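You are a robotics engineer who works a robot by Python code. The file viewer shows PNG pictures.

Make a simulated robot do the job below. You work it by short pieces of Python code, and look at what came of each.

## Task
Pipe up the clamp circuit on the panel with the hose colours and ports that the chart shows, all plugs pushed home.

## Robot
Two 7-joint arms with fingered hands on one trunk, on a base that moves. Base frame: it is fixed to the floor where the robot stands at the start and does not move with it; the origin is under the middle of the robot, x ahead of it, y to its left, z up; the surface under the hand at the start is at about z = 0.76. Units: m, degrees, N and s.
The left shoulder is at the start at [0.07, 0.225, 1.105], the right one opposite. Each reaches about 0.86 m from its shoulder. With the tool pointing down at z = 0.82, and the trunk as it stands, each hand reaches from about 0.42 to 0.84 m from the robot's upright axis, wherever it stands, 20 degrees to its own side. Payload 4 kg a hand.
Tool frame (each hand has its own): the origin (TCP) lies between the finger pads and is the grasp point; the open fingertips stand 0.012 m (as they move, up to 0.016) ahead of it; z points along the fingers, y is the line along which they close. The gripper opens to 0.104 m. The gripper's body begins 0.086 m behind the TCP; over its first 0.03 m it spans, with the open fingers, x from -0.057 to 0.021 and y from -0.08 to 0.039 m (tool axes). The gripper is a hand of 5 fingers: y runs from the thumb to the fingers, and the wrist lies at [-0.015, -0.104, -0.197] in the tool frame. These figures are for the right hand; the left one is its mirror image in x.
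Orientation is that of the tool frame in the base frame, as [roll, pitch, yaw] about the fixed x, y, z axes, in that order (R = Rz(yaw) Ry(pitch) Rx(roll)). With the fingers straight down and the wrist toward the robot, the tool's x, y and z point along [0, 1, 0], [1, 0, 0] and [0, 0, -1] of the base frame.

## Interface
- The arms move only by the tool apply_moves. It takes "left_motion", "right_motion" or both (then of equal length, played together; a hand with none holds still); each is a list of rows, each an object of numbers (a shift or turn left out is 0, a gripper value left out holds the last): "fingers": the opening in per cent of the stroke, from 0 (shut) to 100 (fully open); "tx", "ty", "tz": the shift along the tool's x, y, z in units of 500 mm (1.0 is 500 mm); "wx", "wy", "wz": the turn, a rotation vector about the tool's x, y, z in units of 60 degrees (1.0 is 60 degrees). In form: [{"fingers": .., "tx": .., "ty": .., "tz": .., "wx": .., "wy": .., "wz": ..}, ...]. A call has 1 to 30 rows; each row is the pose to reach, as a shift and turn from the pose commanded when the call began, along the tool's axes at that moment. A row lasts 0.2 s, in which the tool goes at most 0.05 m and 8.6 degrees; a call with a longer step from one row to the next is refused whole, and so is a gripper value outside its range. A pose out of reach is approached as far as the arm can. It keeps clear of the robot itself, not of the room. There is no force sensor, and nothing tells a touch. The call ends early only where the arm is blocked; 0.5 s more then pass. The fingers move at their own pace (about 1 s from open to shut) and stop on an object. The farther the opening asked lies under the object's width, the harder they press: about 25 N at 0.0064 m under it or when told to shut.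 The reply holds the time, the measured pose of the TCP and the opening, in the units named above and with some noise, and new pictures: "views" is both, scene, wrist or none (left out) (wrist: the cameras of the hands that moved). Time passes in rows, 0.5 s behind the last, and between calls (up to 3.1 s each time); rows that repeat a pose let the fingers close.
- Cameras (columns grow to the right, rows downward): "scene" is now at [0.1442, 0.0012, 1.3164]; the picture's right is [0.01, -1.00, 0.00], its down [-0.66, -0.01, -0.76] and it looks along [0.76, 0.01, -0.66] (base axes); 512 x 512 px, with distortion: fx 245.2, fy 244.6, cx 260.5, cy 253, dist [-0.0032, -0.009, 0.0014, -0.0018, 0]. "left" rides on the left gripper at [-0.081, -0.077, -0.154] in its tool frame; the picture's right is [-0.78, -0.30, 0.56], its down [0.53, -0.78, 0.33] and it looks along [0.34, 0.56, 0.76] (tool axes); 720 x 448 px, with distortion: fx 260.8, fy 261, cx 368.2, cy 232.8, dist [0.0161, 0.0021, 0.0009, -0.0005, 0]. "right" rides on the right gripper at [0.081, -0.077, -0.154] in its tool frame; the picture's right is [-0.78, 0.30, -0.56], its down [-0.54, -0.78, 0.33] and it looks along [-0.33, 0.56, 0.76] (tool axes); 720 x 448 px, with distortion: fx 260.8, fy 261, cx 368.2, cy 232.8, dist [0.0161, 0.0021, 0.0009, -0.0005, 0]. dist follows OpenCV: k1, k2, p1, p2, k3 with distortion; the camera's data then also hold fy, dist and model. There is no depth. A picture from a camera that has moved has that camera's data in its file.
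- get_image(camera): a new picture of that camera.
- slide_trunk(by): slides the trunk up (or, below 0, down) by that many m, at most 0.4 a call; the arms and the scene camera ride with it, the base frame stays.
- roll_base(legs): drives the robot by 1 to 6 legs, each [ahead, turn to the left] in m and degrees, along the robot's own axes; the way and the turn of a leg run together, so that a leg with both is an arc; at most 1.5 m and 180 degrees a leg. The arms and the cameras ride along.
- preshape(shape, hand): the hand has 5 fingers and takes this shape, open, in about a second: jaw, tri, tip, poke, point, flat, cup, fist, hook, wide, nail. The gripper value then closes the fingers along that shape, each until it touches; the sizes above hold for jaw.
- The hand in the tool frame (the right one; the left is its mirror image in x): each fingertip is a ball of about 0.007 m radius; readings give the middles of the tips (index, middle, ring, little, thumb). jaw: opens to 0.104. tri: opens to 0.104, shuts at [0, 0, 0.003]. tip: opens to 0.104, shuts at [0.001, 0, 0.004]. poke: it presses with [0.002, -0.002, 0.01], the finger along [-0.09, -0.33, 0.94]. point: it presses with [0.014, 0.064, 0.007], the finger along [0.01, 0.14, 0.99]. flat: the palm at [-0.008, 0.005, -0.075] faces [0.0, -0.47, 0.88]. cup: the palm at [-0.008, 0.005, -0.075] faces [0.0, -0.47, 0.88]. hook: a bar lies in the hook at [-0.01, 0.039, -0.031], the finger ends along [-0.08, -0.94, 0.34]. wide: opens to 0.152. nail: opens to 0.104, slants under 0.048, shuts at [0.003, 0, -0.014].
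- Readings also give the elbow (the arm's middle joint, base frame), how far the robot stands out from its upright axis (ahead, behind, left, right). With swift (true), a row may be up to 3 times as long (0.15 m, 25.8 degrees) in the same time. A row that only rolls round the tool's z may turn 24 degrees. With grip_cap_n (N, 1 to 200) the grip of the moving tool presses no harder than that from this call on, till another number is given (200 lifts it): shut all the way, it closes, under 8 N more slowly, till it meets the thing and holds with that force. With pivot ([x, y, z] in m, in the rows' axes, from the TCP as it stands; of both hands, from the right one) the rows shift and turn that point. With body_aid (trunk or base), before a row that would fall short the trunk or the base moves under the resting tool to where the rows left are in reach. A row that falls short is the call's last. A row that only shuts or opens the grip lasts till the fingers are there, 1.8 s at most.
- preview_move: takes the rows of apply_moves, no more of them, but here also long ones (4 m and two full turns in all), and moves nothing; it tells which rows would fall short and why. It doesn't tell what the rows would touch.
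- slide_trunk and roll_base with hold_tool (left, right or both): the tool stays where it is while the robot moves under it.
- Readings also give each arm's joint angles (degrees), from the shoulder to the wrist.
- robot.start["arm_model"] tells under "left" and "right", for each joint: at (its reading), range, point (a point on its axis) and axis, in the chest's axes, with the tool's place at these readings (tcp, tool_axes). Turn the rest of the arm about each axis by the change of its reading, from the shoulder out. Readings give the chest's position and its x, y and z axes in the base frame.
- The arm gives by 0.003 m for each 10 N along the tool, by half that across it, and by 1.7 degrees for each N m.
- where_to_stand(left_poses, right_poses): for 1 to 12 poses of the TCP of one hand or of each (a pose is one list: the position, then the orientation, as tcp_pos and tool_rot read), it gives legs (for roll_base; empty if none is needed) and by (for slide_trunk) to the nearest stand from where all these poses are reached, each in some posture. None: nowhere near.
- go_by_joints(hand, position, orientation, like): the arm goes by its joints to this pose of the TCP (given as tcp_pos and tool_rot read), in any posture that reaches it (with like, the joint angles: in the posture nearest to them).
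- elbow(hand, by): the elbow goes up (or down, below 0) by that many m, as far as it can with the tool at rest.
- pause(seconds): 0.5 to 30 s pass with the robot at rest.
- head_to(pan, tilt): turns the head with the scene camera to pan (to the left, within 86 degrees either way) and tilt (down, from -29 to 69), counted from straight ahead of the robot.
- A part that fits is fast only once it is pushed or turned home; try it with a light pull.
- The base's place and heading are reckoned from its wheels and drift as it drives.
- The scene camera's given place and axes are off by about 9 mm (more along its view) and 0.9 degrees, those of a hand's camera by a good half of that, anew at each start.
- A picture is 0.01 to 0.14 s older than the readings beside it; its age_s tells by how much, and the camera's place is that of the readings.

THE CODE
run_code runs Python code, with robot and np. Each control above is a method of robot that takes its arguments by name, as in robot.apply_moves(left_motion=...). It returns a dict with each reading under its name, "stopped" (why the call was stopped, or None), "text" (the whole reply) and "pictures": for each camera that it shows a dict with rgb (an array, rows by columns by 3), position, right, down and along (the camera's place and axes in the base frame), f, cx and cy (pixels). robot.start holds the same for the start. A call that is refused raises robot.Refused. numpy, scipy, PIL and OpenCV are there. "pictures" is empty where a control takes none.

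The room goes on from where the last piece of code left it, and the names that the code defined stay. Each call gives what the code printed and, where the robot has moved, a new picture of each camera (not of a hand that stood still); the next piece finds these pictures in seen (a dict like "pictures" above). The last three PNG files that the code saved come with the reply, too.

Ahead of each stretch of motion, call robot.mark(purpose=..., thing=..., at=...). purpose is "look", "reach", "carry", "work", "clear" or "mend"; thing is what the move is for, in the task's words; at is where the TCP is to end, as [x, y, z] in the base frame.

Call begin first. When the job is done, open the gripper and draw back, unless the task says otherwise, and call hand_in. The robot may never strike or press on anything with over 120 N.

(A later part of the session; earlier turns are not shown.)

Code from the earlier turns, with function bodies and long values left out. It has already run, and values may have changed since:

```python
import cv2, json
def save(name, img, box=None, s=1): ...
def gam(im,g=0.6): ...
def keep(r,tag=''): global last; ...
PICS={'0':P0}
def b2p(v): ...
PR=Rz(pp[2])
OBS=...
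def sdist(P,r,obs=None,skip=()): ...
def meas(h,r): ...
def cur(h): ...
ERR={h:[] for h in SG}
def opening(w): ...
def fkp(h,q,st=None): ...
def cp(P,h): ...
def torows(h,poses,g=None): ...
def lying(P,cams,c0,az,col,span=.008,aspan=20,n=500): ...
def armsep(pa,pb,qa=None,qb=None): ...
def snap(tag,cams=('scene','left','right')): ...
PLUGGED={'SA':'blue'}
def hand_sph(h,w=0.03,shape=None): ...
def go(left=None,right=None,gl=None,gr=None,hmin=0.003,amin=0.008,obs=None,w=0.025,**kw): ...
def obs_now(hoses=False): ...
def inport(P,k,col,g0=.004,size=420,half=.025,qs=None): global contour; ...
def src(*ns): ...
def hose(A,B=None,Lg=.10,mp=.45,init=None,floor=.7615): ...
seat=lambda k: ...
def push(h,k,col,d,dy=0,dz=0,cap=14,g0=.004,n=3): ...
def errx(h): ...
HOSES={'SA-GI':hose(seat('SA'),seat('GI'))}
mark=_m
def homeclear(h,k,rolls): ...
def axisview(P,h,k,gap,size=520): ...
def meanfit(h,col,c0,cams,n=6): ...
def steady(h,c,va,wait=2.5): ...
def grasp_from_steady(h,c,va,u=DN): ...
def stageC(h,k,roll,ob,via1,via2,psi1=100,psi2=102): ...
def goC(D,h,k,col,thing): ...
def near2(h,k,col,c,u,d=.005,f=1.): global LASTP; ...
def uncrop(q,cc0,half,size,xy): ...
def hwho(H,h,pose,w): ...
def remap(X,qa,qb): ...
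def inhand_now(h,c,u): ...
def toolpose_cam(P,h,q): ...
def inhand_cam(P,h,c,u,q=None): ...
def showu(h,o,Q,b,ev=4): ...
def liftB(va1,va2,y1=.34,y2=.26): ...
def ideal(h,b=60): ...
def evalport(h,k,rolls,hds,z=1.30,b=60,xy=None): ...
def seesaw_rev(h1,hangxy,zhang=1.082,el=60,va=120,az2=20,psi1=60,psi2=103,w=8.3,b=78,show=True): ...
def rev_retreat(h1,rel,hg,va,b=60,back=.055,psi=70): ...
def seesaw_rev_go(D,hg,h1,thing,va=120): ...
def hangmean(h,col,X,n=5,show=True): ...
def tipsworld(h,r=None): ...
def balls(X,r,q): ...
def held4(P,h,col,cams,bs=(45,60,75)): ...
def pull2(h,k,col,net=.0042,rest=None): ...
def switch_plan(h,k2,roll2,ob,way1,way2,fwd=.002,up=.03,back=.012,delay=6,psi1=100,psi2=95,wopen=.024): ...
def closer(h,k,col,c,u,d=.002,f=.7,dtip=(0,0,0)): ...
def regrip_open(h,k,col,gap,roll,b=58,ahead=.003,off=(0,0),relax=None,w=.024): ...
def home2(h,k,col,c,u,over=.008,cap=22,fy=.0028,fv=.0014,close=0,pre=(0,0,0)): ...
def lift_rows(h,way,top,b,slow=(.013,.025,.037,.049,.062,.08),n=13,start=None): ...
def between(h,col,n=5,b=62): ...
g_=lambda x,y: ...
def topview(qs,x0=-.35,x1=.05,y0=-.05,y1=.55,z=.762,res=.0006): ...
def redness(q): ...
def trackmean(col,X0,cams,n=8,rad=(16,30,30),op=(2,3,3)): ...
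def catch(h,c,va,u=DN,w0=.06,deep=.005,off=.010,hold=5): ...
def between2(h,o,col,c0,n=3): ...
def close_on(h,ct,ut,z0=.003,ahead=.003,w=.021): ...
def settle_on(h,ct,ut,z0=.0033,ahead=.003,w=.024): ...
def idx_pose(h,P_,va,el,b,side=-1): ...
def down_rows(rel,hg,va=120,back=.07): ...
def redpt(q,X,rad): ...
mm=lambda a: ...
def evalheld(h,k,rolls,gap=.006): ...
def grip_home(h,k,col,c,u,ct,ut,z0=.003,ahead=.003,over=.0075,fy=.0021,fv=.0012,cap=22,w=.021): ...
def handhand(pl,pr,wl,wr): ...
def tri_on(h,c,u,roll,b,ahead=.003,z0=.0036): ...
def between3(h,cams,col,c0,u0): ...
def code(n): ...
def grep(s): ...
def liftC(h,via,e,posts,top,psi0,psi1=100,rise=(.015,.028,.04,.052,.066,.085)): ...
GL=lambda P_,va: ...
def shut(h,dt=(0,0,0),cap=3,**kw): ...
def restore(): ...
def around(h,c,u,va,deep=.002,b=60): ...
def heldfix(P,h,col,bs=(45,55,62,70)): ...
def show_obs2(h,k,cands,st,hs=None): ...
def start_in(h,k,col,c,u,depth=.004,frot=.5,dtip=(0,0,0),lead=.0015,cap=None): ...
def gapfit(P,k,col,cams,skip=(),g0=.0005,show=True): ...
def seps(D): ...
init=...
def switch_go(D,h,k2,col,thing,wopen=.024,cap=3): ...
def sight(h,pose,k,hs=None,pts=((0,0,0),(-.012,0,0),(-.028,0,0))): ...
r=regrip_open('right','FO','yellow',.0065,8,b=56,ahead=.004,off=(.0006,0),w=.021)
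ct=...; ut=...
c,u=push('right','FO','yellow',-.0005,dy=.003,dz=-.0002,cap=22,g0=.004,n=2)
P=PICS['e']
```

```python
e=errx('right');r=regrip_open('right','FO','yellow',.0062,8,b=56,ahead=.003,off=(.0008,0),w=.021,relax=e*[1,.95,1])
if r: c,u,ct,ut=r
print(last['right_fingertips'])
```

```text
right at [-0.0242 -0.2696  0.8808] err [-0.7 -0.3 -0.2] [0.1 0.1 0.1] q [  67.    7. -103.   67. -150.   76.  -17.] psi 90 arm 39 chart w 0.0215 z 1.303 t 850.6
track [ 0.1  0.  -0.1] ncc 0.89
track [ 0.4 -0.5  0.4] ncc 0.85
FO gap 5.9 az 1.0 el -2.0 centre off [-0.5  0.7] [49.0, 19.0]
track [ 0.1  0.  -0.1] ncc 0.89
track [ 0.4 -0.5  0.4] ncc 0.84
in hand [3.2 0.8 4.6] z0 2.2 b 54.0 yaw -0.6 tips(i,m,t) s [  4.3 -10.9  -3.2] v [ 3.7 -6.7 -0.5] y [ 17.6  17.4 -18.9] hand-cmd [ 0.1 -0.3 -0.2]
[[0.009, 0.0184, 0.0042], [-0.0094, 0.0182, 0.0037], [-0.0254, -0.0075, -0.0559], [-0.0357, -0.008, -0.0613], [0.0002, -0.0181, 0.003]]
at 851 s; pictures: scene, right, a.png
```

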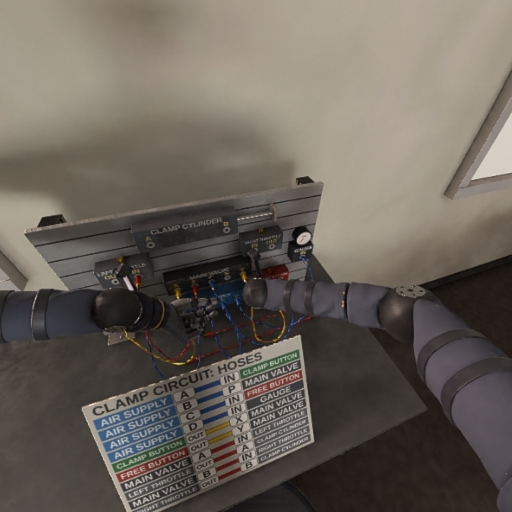

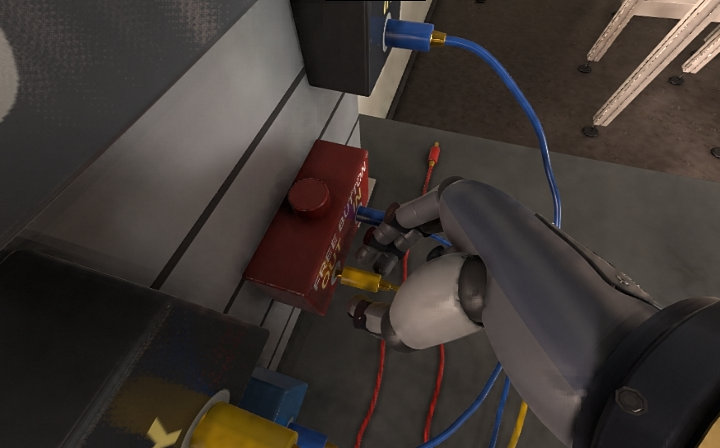

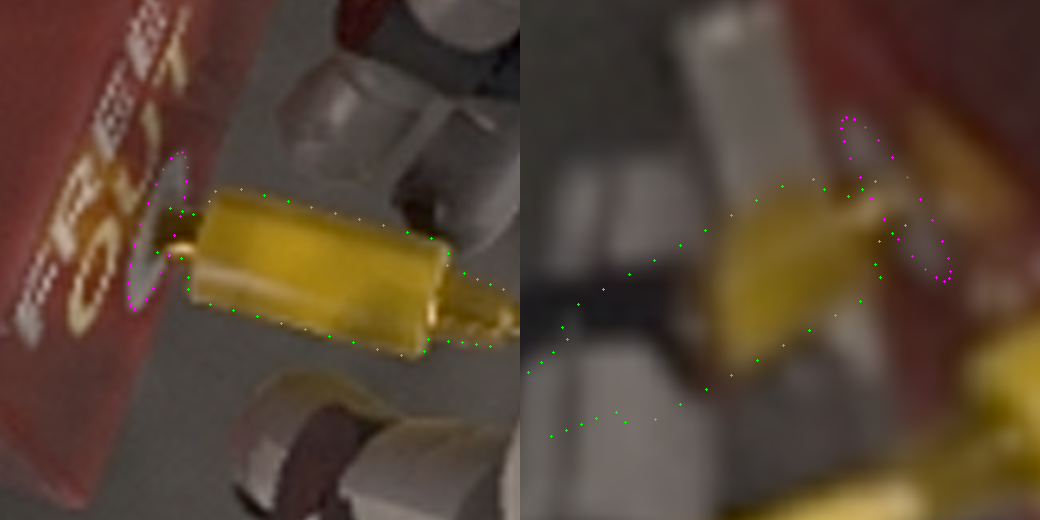

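```python
def grip_at(h,ct,ut,z0=.003,ahead=.003,y0=-.0004,w=.021,cap=12):
    p,R=cur(h);d=R@(ct-np.array([0,y0,z0])-ahead*ut);d=np.clip(d,-.003,.003);t=(p+d,R)
    ok=go(**{h:[t]*4,'g'+h[0]:[opening(w),0,0,0]},hmin=-.006,grip_cap_n=cap,w=.013);ft=np.array(last[h+'_fingertips']);print('gaps',(ft[:2,1]-ft[4,1])*1e3,ft[[0,1,4]].tolist());return ok
mark('work','push yellow plug home',cur('right')[0]+[.014,0,0])
ok=grip_at('right',ct+[0,-.0005,0],ut,z0=.0032,ahead=.0034,y0=.0002,cap=20)
P=snap('e');c,u,im=inport(P,'FO','yellow',g0=.006);save('a.png',axisview(P,'right','FO',.006));_=inhand_cam(P,'right',c,u)
```

```text
right at [-0.0242 -0.2699  0.8815] err [ 0.1  0.6 -0. ] [ 0.2 -0.1  0.1] q [  67.    7. -102.   67. -150.   76.  -17.] psi 90 arm 39 chart w 0.0056 z 1.303 t 852.3
gaps [21.8 19.9] [[0.0082, 0.0103, 0.005], [-0.0085, 0.0084, 0.0037], [0.0002, -0.0115, 0.0019]]
track [ 0.  -0.3 -0. ] ncc 0.88
track [ 0.3 -0.5  0.6] ncc 0.79
FO gap 6.0 az 0.1 el -0.3 centre off [0.  0.1] [29.0, 18.0]
track [ 0.  -0.3 -0. ] ncc 0.88
track [ 0.3 -0.5  0.6] ncc 0.79
track [ 0.  -0.3 -0. ] ncc 0.88
track [ 0.3 -0.5  0.6] ncc 0.79
in hand [2.  0.2 5.6] z0 4.2 b 55.7 yaw 0.1 tips(i,m,t) s [ 4.8 -9.7 -3.5] v [ 4.  -4.3  2. ] y [ 10.1   8.2 -11.7] hand-cmd [ 0.5 -0.4 -0.1]
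at 852 s; pictures: scene, right, a.png
```

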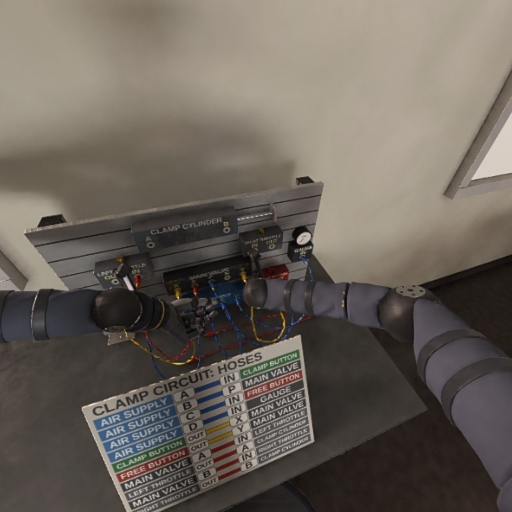

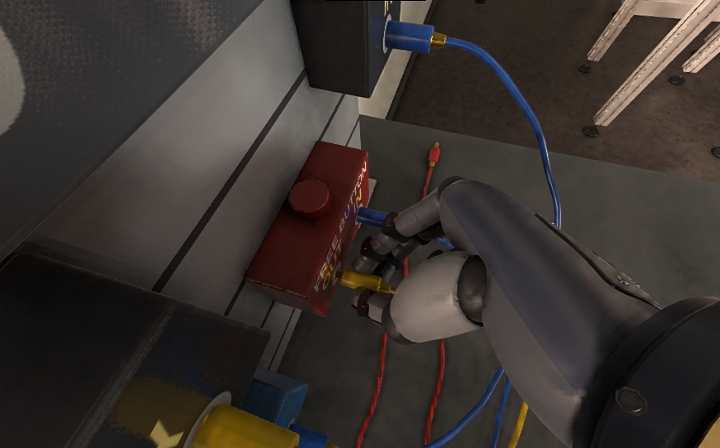

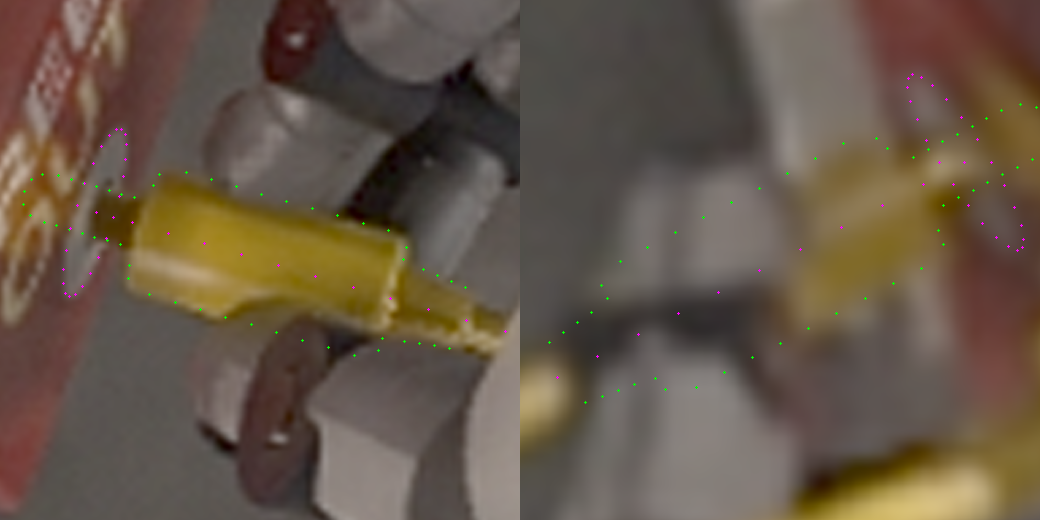

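```python
c,u=push('right','FO','yellow',.0055,dy=.0028,dz=-.0005,cap=22,g0=.004,n=3)
P=PICS['e'];_=inhand_cam(P,'right',c,u)
```

```text
right at [-0.0187 -0.2671  0.881 ] err [-4.5 -3.7 -0.4] [ 0.   0.1 -0.2] q [  67.    7. -102.   66. -150.   76.  -17.] psi 90 arm 38 chart w 0.0045 z 1.302 t 853.2
track [ 0.2 -0.1  0.3] ncc 0.86
track [-0.5 -0.7  0.7] ncc 0.78
FO gap 5.9 az 1.5 el -0.7 centre off [-0.4  0.2] [32.0, 17.0]
track [ 0.2 -0.1  0.3] ncc 0.86
track [-0.5 -0.7  0.7] ncc 0.78
in hand [ 1.5 -0.2  4.7] z0 3.7 b 55.2 yaw -1.5 tips(i,m,t) s [  7.6 -11.2  -2.8] v [ 4.6 -6.7  1. ] y [  9.    9.3 -11.2] hand-cmd [-4.1 -3.9 -0.1]
at 853 s; pictures: scene, a.png
```

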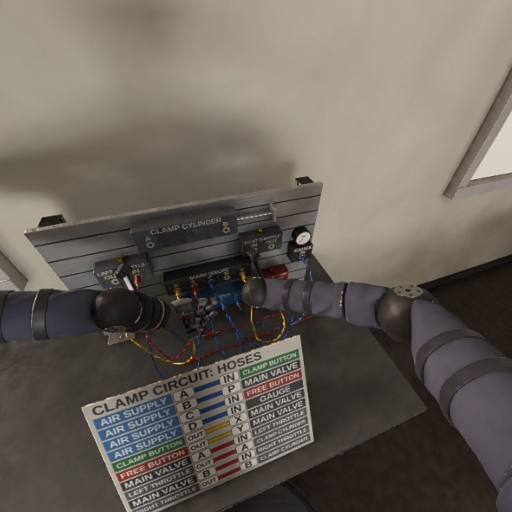

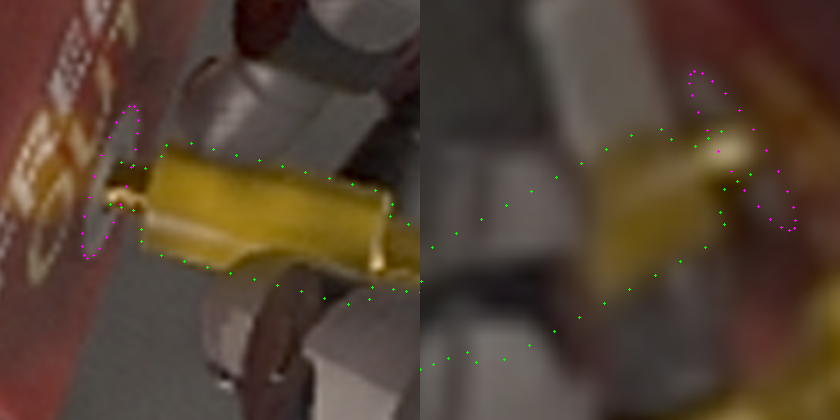

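```python
c,u=push('right','FO','yellow',.004,dy=.0016,dz=-.0003,cap=24,g0=.003,n=2)
P=PICS['e'];_=inhand_cam(P,'right',c,u);print(last['right_fingertips'])
```

```text
right at [-0.0147 -0.2655  0.8807] err [-8.4 -6.5 -1.2] [-0.1  0.4 -0.5] q [  67.    6. -102.   65. -149.   76.  -17.] psi 90 arm 38 chart w 0.0029 z 1.302 t 853.7
track [-0.  -0.1  0.4] ncc 0.85
track [ 0.8  0.2 -0. ] ncc 0.68
FO gap 4.5 az 2.8 el -0.8 centre off [-1.   0.2] [28.0, 14.0]
track [-0.  -0.1  0.4] ncc 0.85
track [ 0.8  0.2 -0. ] ncc 0.68
in hand [ 2.8 -0.8  4.6] z0 2.6 b 55.0 yaw -3.1 tips(i,m,t) s [ 8.3 -7.3 -3.3] v [ 7.4 -4.6 -1.1] y [  7.4   9.8 -11.1] hand-cmd [-7.8 -6.6 -0.6]
[[0.0142, 0.0066, 0.0035], [-0.0054, 0.009, 0.0045], [-0.0249, -0.0054, -0.0655], [-0.0368, -0.0051, -0.0695], [-0.001, -0.0119, 0.0033]]
at 854 s; pictures: scene, a.png
```

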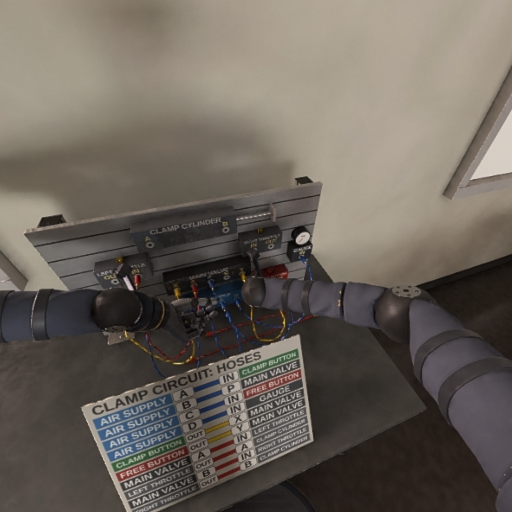

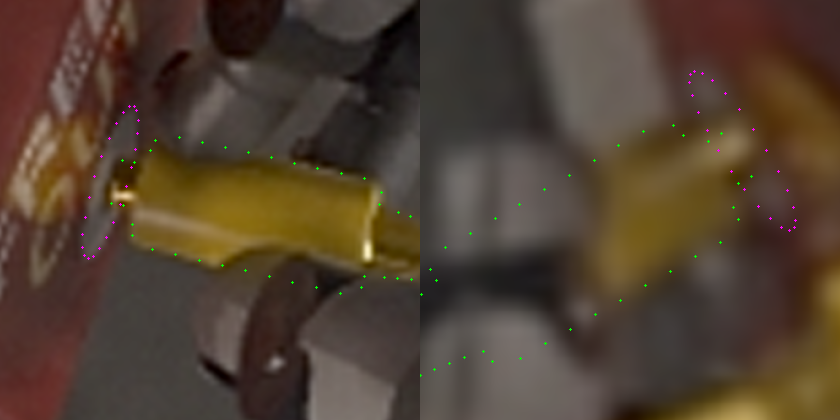

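```python
print(last['text']);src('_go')
P=snap('g');ql=cp(P,'left');save('a.png',cv2.resize(gam(ql['rgb'][180:448,340:700],.6),None,fx=3.3,fy=3.3,interpolation=cv2.INTER_CUBIC));save('b.png',cv2.resize(gam(cp(P,'scene')['rgb'][200:400,150:450],.7),None,fx=4,fy=4,interpolation=cv2.INTER_CUBIC));save('c.png',cv2.resize(gam(cp(P,'right')['rgb'],.7),None,fx=1.7,fy=1.7,interpolation=cv2.INTER_CUBIC))
```

```text
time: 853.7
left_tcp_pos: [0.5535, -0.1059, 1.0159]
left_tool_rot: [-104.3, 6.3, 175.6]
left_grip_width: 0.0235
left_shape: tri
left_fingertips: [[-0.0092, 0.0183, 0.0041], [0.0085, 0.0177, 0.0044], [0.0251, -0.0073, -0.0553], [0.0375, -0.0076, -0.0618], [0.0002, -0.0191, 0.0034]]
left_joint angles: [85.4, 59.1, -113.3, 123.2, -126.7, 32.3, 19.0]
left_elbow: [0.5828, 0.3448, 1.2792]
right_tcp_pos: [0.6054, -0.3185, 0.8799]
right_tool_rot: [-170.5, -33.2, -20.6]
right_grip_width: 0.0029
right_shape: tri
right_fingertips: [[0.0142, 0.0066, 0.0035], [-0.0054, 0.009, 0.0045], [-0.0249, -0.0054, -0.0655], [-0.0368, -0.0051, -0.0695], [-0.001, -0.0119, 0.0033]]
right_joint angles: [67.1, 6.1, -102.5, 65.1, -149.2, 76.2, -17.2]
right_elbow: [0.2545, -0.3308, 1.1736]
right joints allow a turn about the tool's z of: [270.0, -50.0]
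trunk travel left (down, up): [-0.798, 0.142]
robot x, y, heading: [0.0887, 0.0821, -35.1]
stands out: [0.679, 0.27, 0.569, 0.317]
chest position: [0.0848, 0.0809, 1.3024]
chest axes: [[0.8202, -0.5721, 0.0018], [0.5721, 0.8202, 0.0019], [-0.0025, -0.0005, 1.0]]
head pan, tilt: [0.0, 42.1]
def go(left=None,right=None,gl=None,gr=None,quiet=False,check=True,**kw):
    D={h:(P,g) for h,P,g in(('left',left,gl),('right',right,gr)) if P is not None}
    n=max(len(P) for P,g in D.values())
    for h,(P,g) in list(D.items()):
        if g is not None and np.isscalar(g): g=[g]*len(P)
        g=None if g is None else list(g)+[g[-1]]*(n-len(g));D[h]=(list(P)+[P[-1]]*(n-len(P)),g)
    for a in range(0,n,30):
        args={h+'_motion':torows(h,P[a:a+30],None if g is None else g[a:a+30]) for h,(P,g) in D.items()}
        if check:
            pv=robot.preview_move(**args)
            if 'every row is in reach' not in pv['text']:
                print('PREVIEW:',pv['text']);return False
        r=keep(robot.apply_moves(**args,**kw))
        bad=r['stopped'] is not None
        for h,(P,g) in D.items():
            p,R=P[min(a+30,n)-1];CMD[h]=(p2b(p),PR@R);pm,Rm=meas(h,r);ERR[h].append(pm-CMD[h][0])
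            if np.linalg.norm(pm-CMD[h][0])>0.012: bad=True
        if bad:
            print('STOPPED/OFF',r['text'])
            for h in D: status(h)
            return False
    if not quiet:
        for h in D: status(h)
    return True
at 854 s; pictures: a.png, b.png, c.png
```

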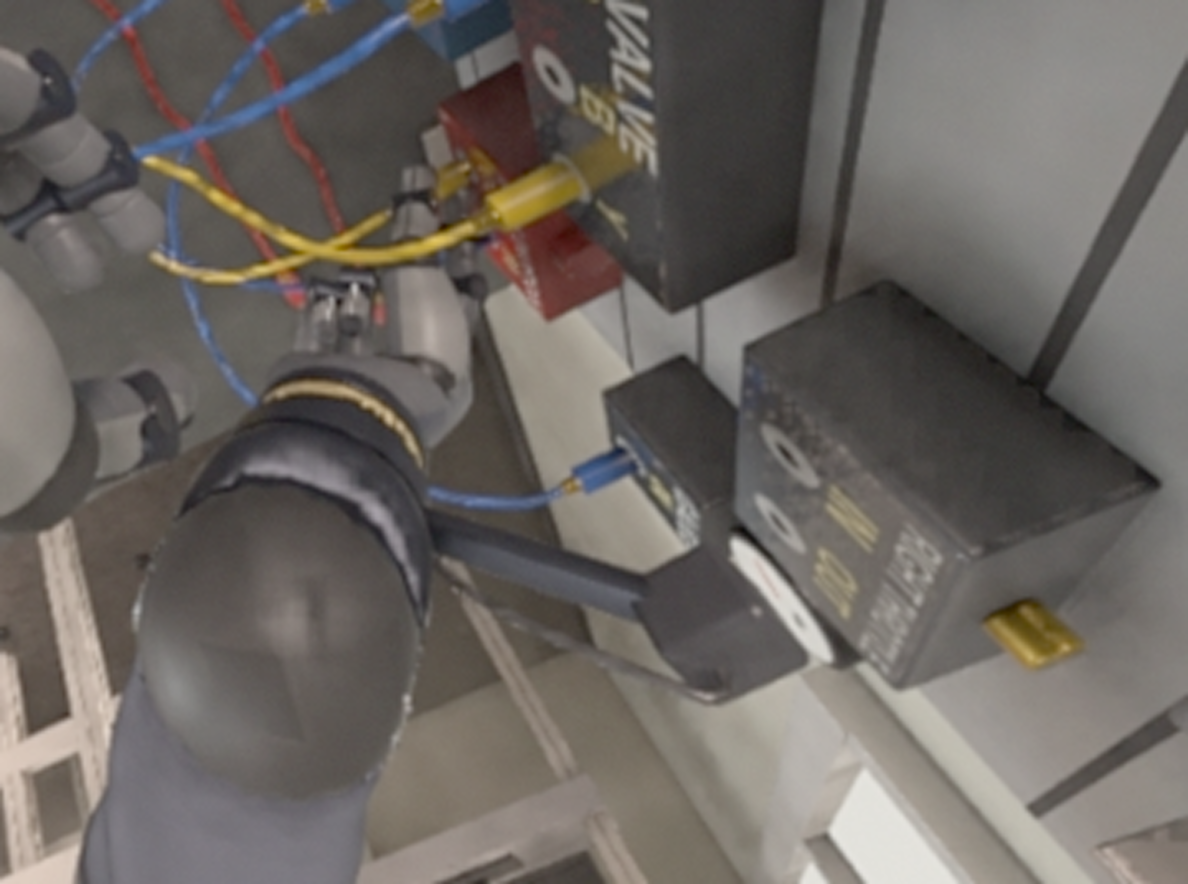

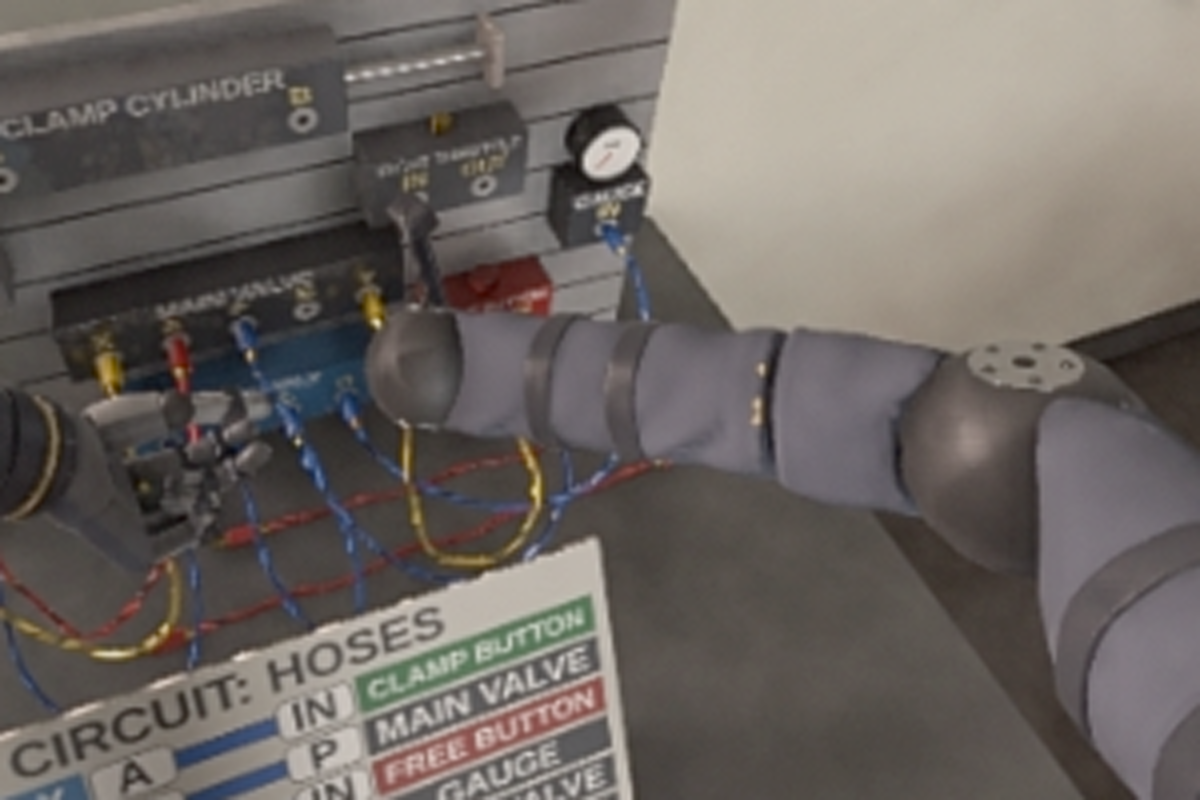

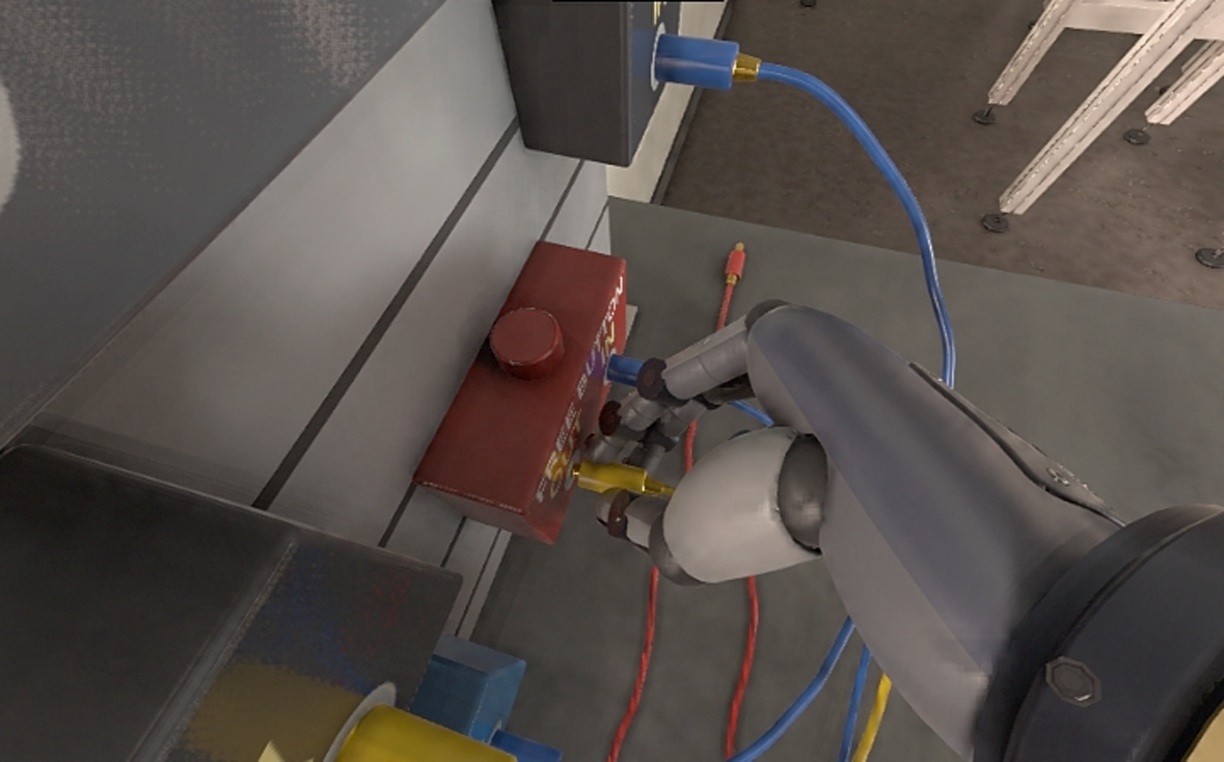

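```python
qr_=np.array(last['right_joint angles']);p,R,E,W=fkp('right',qr_);print('W',W,'E',E,'p',p)
TL=tipsworld('left');print(TL.round(3),np.linalg.norm(TL-W,axis=1).round(3))
pm,Rm=meas('right',last);ps=(b2p(pm),PR.T@Rm);print(handhand(cur('left'),ps,.023,.005),armsep(cur('left'),ps,np.array(last['left_joint angles']),qr_))
S_=hand_sph('right',.005);Pw=S_[:,:3]@ps[1].T+ps[0];d,who,nm=sdist(Pw,S_[:,3],obs_now())
for j in np.argsort(d)[:12]: print(j,S_[j].round(3),Pw[j].round(3),int(d[j]*1e3),nm[who[j]])
print({k:np.round(v,3).tolist() if not isinstance(v,tuple) else v for k,v in OBS.items() if k in('rt','mv','fb','ga')})
print([ (np.round(PR.T@e*1e3,1)).tolist() for e in ERR['right'][-12:]])
print(robot.preview_move(right_motion=torows('right',[(cur('right')[0]+[.01,.04,0],cur('right')[1])],None))['text'])
```

```text
W [-0.1449 -0.188   1.047 ] E [-0.3612 -0.374   1.1699] p [-0.0244 -0.2713  0.8781]
[[-0.117 -0.079  0.998]
 [-0.134 -0.082  0.997]
 [-0.164 -0.035  1.034]
 [-0.178 -0.031  1.034]
 [-0.129 -0.09   1.033]] [0.123 0.117 0.154 0.16  0.101]
(56, 1, 20) 0.05515393991891091
0 [0.008 0.01  0.003 0.007] [-0.015 -0.282  0.88 ] 7 fb
2 [ 0.01   0.016 -0.015  0.011] [-0.023 -0.291  0.895] 12 fb
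1 [ 0.    -0.01   0.003  0.008] [-0.021 -0.262  0.878] 13 fb
7 [-0.009  0.016 -0.015  0.011] [-0.039 -0.289  0.885] 15 pFI
8 [-0.009  0.026 -0.038  0.012] [-0.052 -0.302  0.902] 15 pFI
3 [ 0.008  0.026 -0.038  0.012] [-0.038 -0.303  0.912] 18 pFI
6 [-0.009  0.01   0.004  0.007] [-0.028 -0.28   0.87 ] 21 fb
4 [ 0.    -0.016 -0.02   0.012] [-0.034 -0.258  0.898] 22 fb
22 [ 0.09  -0.087 -0.163  0.015] [-0.038 -0.211  1.076] 22 rt
11 [-0.027  0.029 -0.04   0.01 ] [-0.068 -0.303  0.894] 25 pFI
21 [ 0.082 -0.084 -0.169  0.015] [-0.047 -0.214  1.076] 32 rt
10 [ 0.    -0.04  -0.09   0.022] [-0.073 -0.242  0.959] 35 pY
{'rt': (array([ 0.022 , -0.2575,  1.0685]), array([0.022 , 0.0575, 0.0365]), array([[1., 0., 0.],
       [0., 1., 0.],
       [0., 0., 1.]])), 'mv': (array([ 0.022, -0.096,  0.976]), array([0.022, 0.124, 0.029]), array([[1., 0., 0.],
       [0., 1., 0.],
       [0., 0., 1.]])), 'fb': (array([ 0.022 , -0.296 ,  0.8985]), array([0.022 , 0.054 , 0.0365]), array([[1., 0., 0.],
       [0., 1., 0.],
       [0., 0., 1.]])), 'ga': (array([ 0.022, -0.391,  1.016]), array([0.022, 0.037, 0.059]), array([[1., 0., 0.],
       [0., 1., 0.],
       [0., 0., 1.]]))}
[[-0.5, 0.6, -1.2], [-1.7, 0.3, -0.3], [-1.3, 0.3, 0.2], [-3.0, -1.0, 0.2], [-0.6, -0.4, -0.3], [0.1, 0.6, 0.0], [-8.2, -2.3, 0.7], [-8.3, -4.6, -0.0], [-0.7, -0.3, -0.2], [0.1, 0.6, -0.0], [-4.5, -3.7, -0.4], [-8.4, -6.5, -1.2]]
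every row is in reach
right fingertips at the last pose, as now bent (base frame): [[0.647, -0.288, 0.883], [0.631, -0.285, 0.872], [0.58, -0.263, 0.92], [0.568, -0.259, 0.918], [0.639, -0.266, 0.878]]
at 854 s; pictures: scene
```

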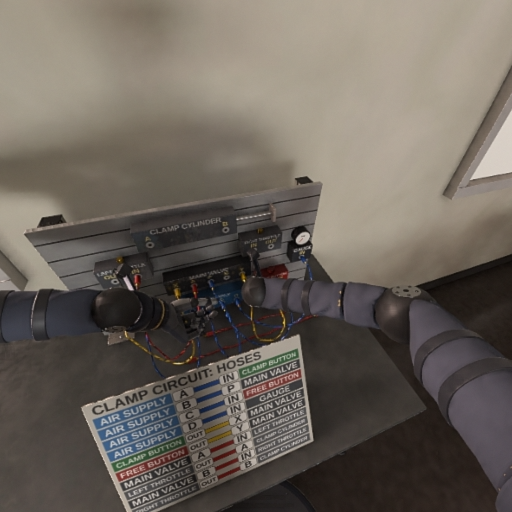

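```python
c,u=push('right','FO','yellow',0.,dy=-.004,dz=.0,cap=22,g0=.002,n=2)
P=PICS['e'];_=inhand_cam(P,'right',c,u);print(last['right_fingertips'])
```

```text
right at [-0.0147 -0.2695  0.8807] err [-6.4 -3.8 -1.7] [-0.   0.4 -0.3] q [  67.    6. -102.   65. -149.   76.  -17.] psi 90 arm 38 chart w 0.0028 z 1.302 t 854.6
track [-0.4  0.7  0.2] ncc 0.86
track [ 0.1 -0.5  0.5] ncc 0.69
FO gap 3.1 az 4.2 el 2.8 centre off [-1.3 -1. ] [28.0, 10.0]
track [-0.4  0.7  0.2] ncc 0.85
track [ 0.  -0.5  0.5] ncc 0.68
in hand [ 2.5 -1.1  4.8] z0 3.3 b 58.3 yaw -4.7 tips(i,m,t) s [ 7.8 -7.4 -2.1] v [ 5.8 -3.8 -0.1] y [  8.1   9.2 -10.9] hand-cmd [-6.2 -3.2 -1.5]
[[0.0128, 0.007, 0.0043], [-0.0051, 0.0081, 0.0046], [-0.0249, -0.0054, -0.0655], [-0.0368, -0.0051, -0.0695], [-0.0001, -0.012, 0.0033]]
at 855 s; pictures: scene, a.png
```

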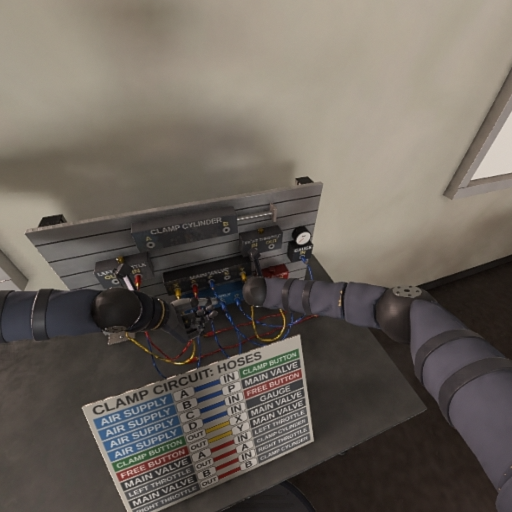

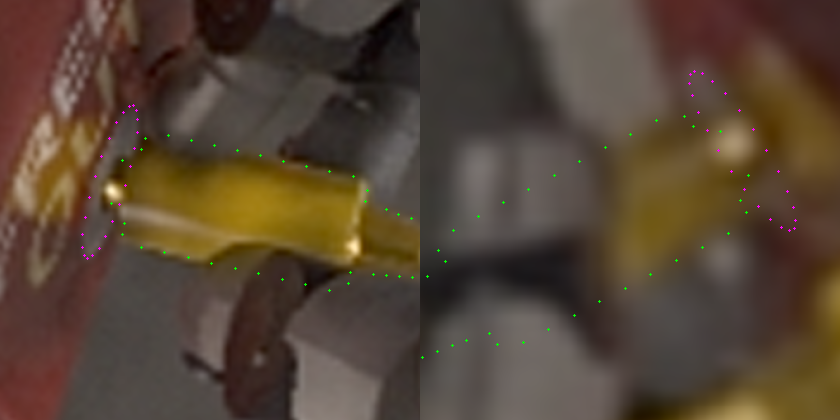

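```python
e=errx('right');r=regrip_open('right','FO','yellow',.0027,8,b=56,ahead=.004,off=(.0006,0),w=.021,relax=e*[.9,.7,.7])
if r: c,u,ct,ut=r
print(last['right_fingertips'])
```

```text
right at [-0.0217 -0.2698  0.8808] err [ 0.6 -1.5 -0.7] [0.1 0.1 0.1] q [  67.    7. -103.   67. -150.   76.  -17.] psi 90 arm 41 chart w 0.0202 z 1.304 t 856.3
track [-0.6 -0.4 -0.3] ncc 0.87
track [ 0.2 -0.2 -0.1] ncc 0.80
FO gap 3.0 az 0.8 el -0.9 centre off [-0.2  0.3] [40.0, 10.0]
track [-0.6 -0.5 -0.3] ncc 0.87
track [ 0.2 -0.2 -0.1] ncc 0.80
in hand [ 3.9 -0.6  4.8] z0 2.0 b 55.1 yaw -0.5 tips(i,m,t) s [  3.7 -10.6  -3.9] v [ 2.9 -6.4 -1.1] y [ 18.5  18.9 -18.4] hand-cmd [-0.1 -1.3 -1. ]
[[0.0087, 0.0179, 0.0046], [-0.0083, 0.0183, 0.004], [-0.0254, -0.0063, -0.0563], [-0.0366, -0.0081, -0.062], [-0.0001, -0.019, 0.0033]]
at 856 s; pictures: scene, right, a.png
```

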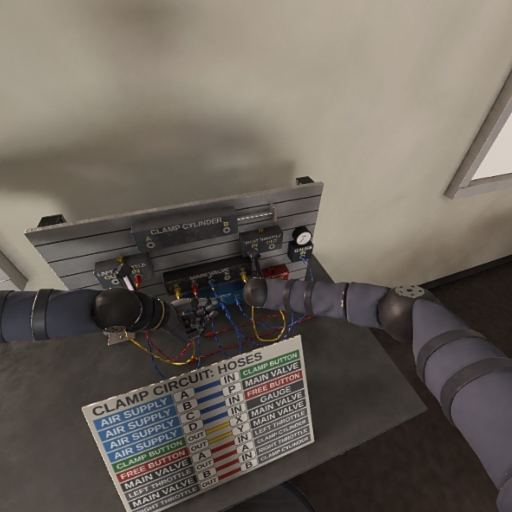

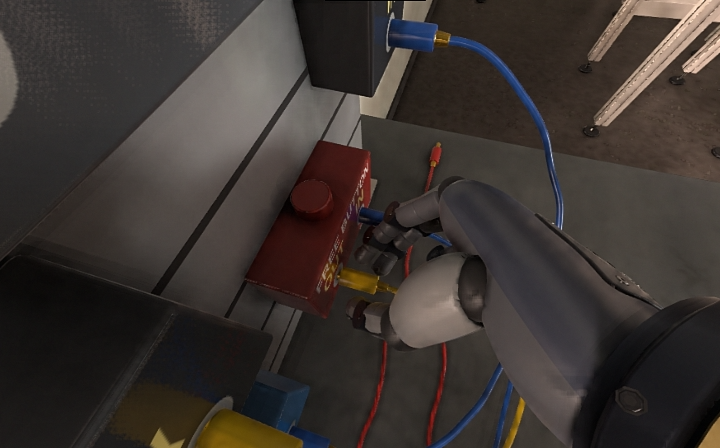

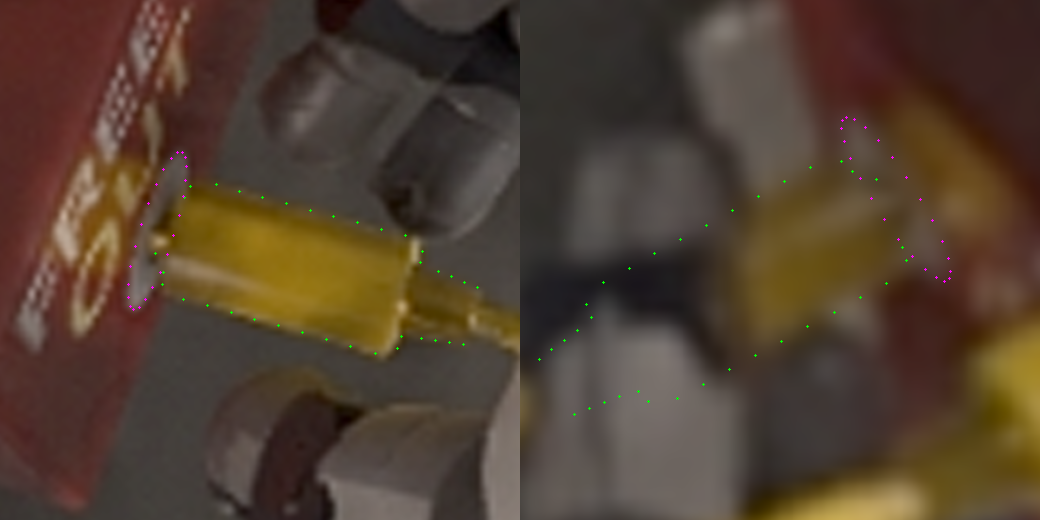

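```python
c,u=grip_home('right','FO','yellow',c,u,ct,ut,ahead=.0042,z0=.003,over=.0085,fy=.0017,fv=.0008)
print(last['right_fingertips'])
```

```text
right at [-0.0217 -0.2697  0.8816] err [ 0.6 -0.9 -0.4] [0.1 0.2 0.2] q [  67.    7. -103.   67. -150.   76.  -17.] psi 90 arm 41 chart w 0.0084 z 1.304 t 858.2
gaps [21.3 19.8]
right at [-0.0103 -0.2677  0.8807] err [-7.5 -3.  -0.8] [ 0.1  0.4 -0.3] q [  67.    6. -102.   64. -149.   75.  -18.] psi 90 arm 40 chart w 0.0076 z 1.303 t 859.4
track [-0.4  0.1  0. ] ncc 0.82
track [ 1.3  0.3 -0.3] ncc 0.67
FO gap 0.8 az 3.2 el 4.3 centre off [-0.8 -1.2] [22.0, 4.0]
track [-0.4  0.2  0.1] ncc 0.82
track [ 1.3  0.3 -0.3] ncc 0.67
track [-0.4  0.1  0.1] ncc 0.82
track [ 1.3  0.3 -0.3] ncc 0.67
in hand [0.9 0.8 5.1] z0 4.6 b 60.0 yaw -3.9 tips(i,m,t) s [ 6.  -9.7 -2.7] v [ 5.7 -2.4  1.3] y [  9.2   8.7 -11.9] hand-cmd [-7.2 -2.8 -0.3]
[[0.0095, 0.01, 0.0035], [-0.0082, 0.0095, 0.0026], [-0.025, -0.0041, -0.0651], [-0.037, -0.005, -0.0698], [-0.0015, -0.0111, 0.0022]]
at 859 s; pictures: scene, right, a.png
```

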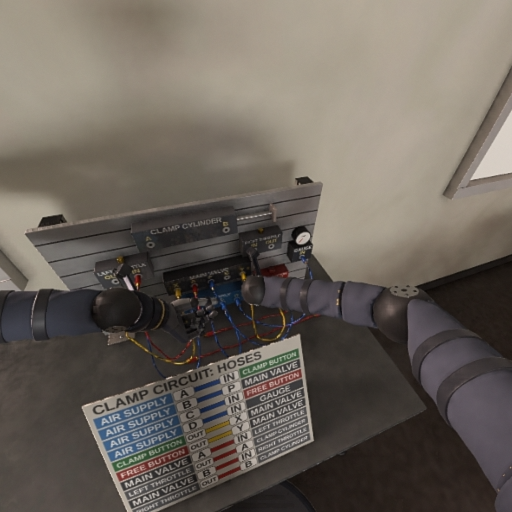

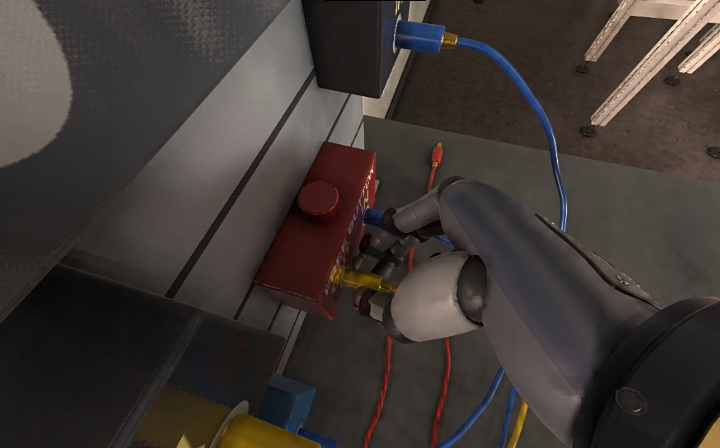

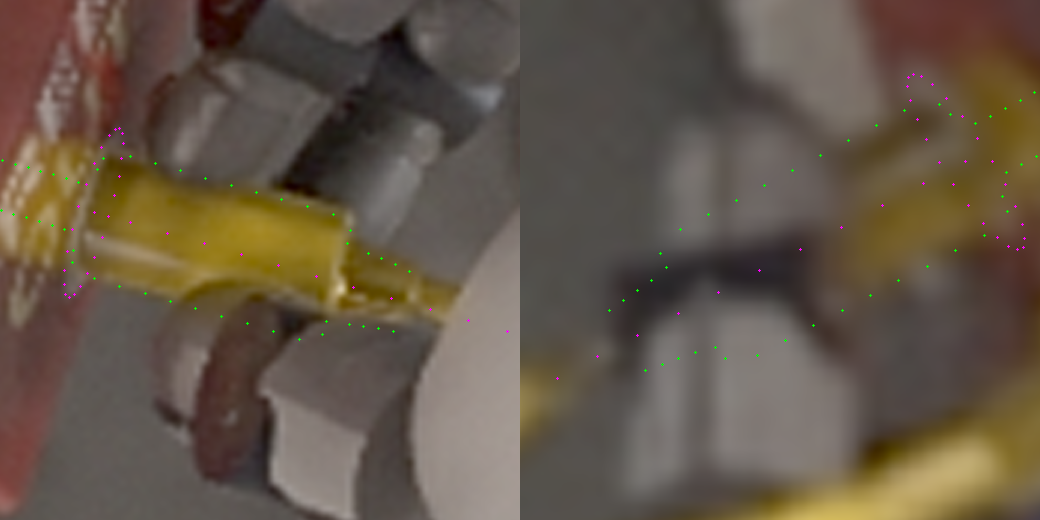

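```python
c,u=pull2('right','FO','yellow',net=.0038,rest=(0.0003,-.0006,-.0003));print(errx('right'))
def ease_off(h,k,col,cams,w=.022):
    p,R=cur(h);e=errx(h);n0=(p+e*[.5,.5,.3],R);mark('clear','%s plug'%col,n0[0])
    ok=go(**{h:[n0]*2,'g'+h[0]:opening(w)},hmin=-.006,grip_cap_n=6,w=.018);P=snap('e');save('b.png',gapfit(P,k,col,cams));return P
P=ease_off('right','FO','yellow',('right','left'))
```

```text
right at [-0.0227 -0.2702  0.8804] err [ 2.   1.8 -0.1] [ 0.1 -0.1  0.1] q [  67.    7. -103.   66. -150.   76.  -17.] psi 90 arm 40 chart w 0.0074 z 1.303 t 860.2
track [ 0.3 -0.5  0.1] ncc 0.81
track [ 0.4 -0.4  0.3] ncc 0.85
FO gap 0.1 az -0.1 el -3.5 centre off [0.1 0.9] [22.0, 9.0]
track [ 0.3 -0.5  0.1] ncc 0.81
track [ 0.4 -0.3  0.3] ncc 0.85
[ 0.002   0.0018 -0.0001]
right at [-0.0216 -0.2693  0.8804] err [-0.4  0.3 -0.6] [ 0.1  0.1 -0. ] q [  67.    7. -103.   66. -150.   76.  -17.] psi 90 arm 39 chart w 0.0172 z 1.303 t 861.1
right no rings
left RI RO MB shift [ 0.   0.1 -1.1] [ 0.02 -0.04 -0.04] res 0.15
FO gap by view [(np.float64(0.75), 41), (np.float64(5.25), 18)]
at 861 s; pictures: scene, right, a.png, b.png
```

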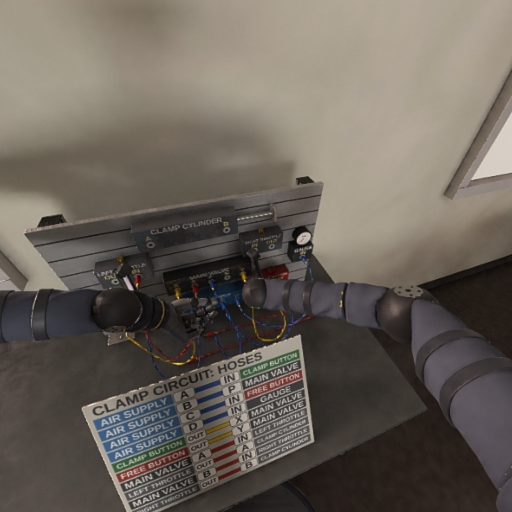

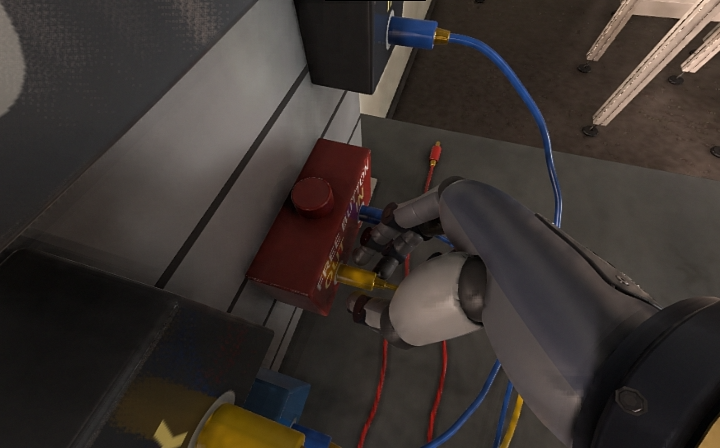

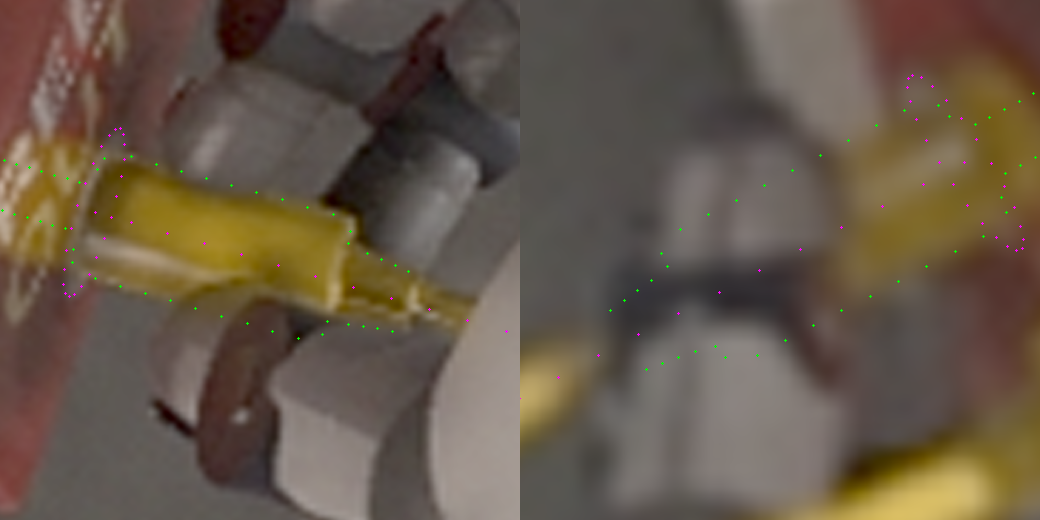

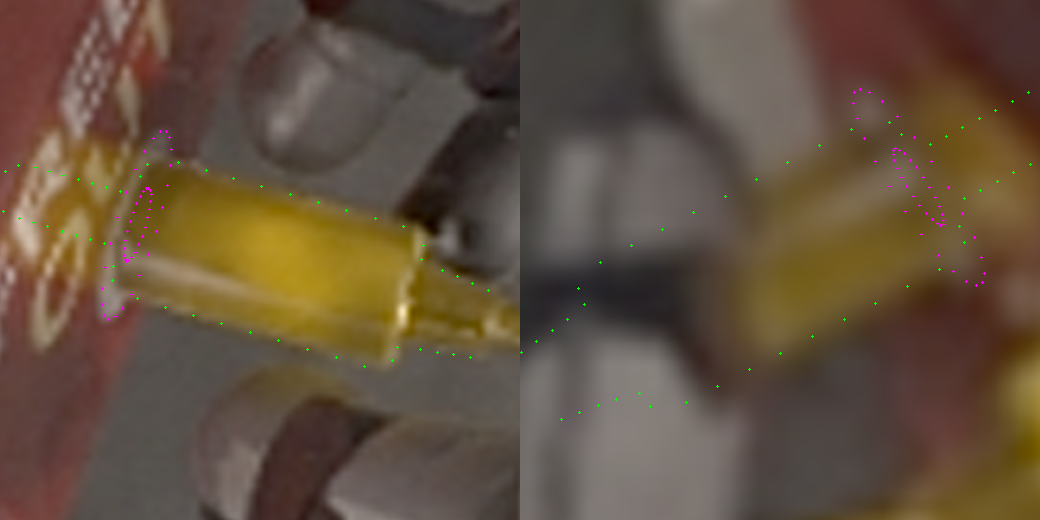

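```python
PLUGGED['FO']='yellow';HOSES['Y2']=hose(seat('Y'),seat('FO'),init=init)
P=snap('g');qs=[cp(P,x) for x in('scene','right','left')]
save('a.png',np.vstack(topview(qs,x0=-.25,x1=.03,y0=-.6,y1=.12,res=.0007)))
c3,az3,im3=lying(P,('right','scene'),[-.05,-.51],-90,'red',span=.02);c2,az2,im2=lying(P,('scene',),[-.097,-.44],-90,'red',span=.02);save('b.png',np.hstack([im3,im2]))
```

```text
plug [-0.0499 -0.5142  0.766 ] az -90.2 [79.0, 0.0]
plug [-0.084  -0.4547  0.766 ] az -74.3 [4.0]
at 861 s; pictures: a.png, b.png
```

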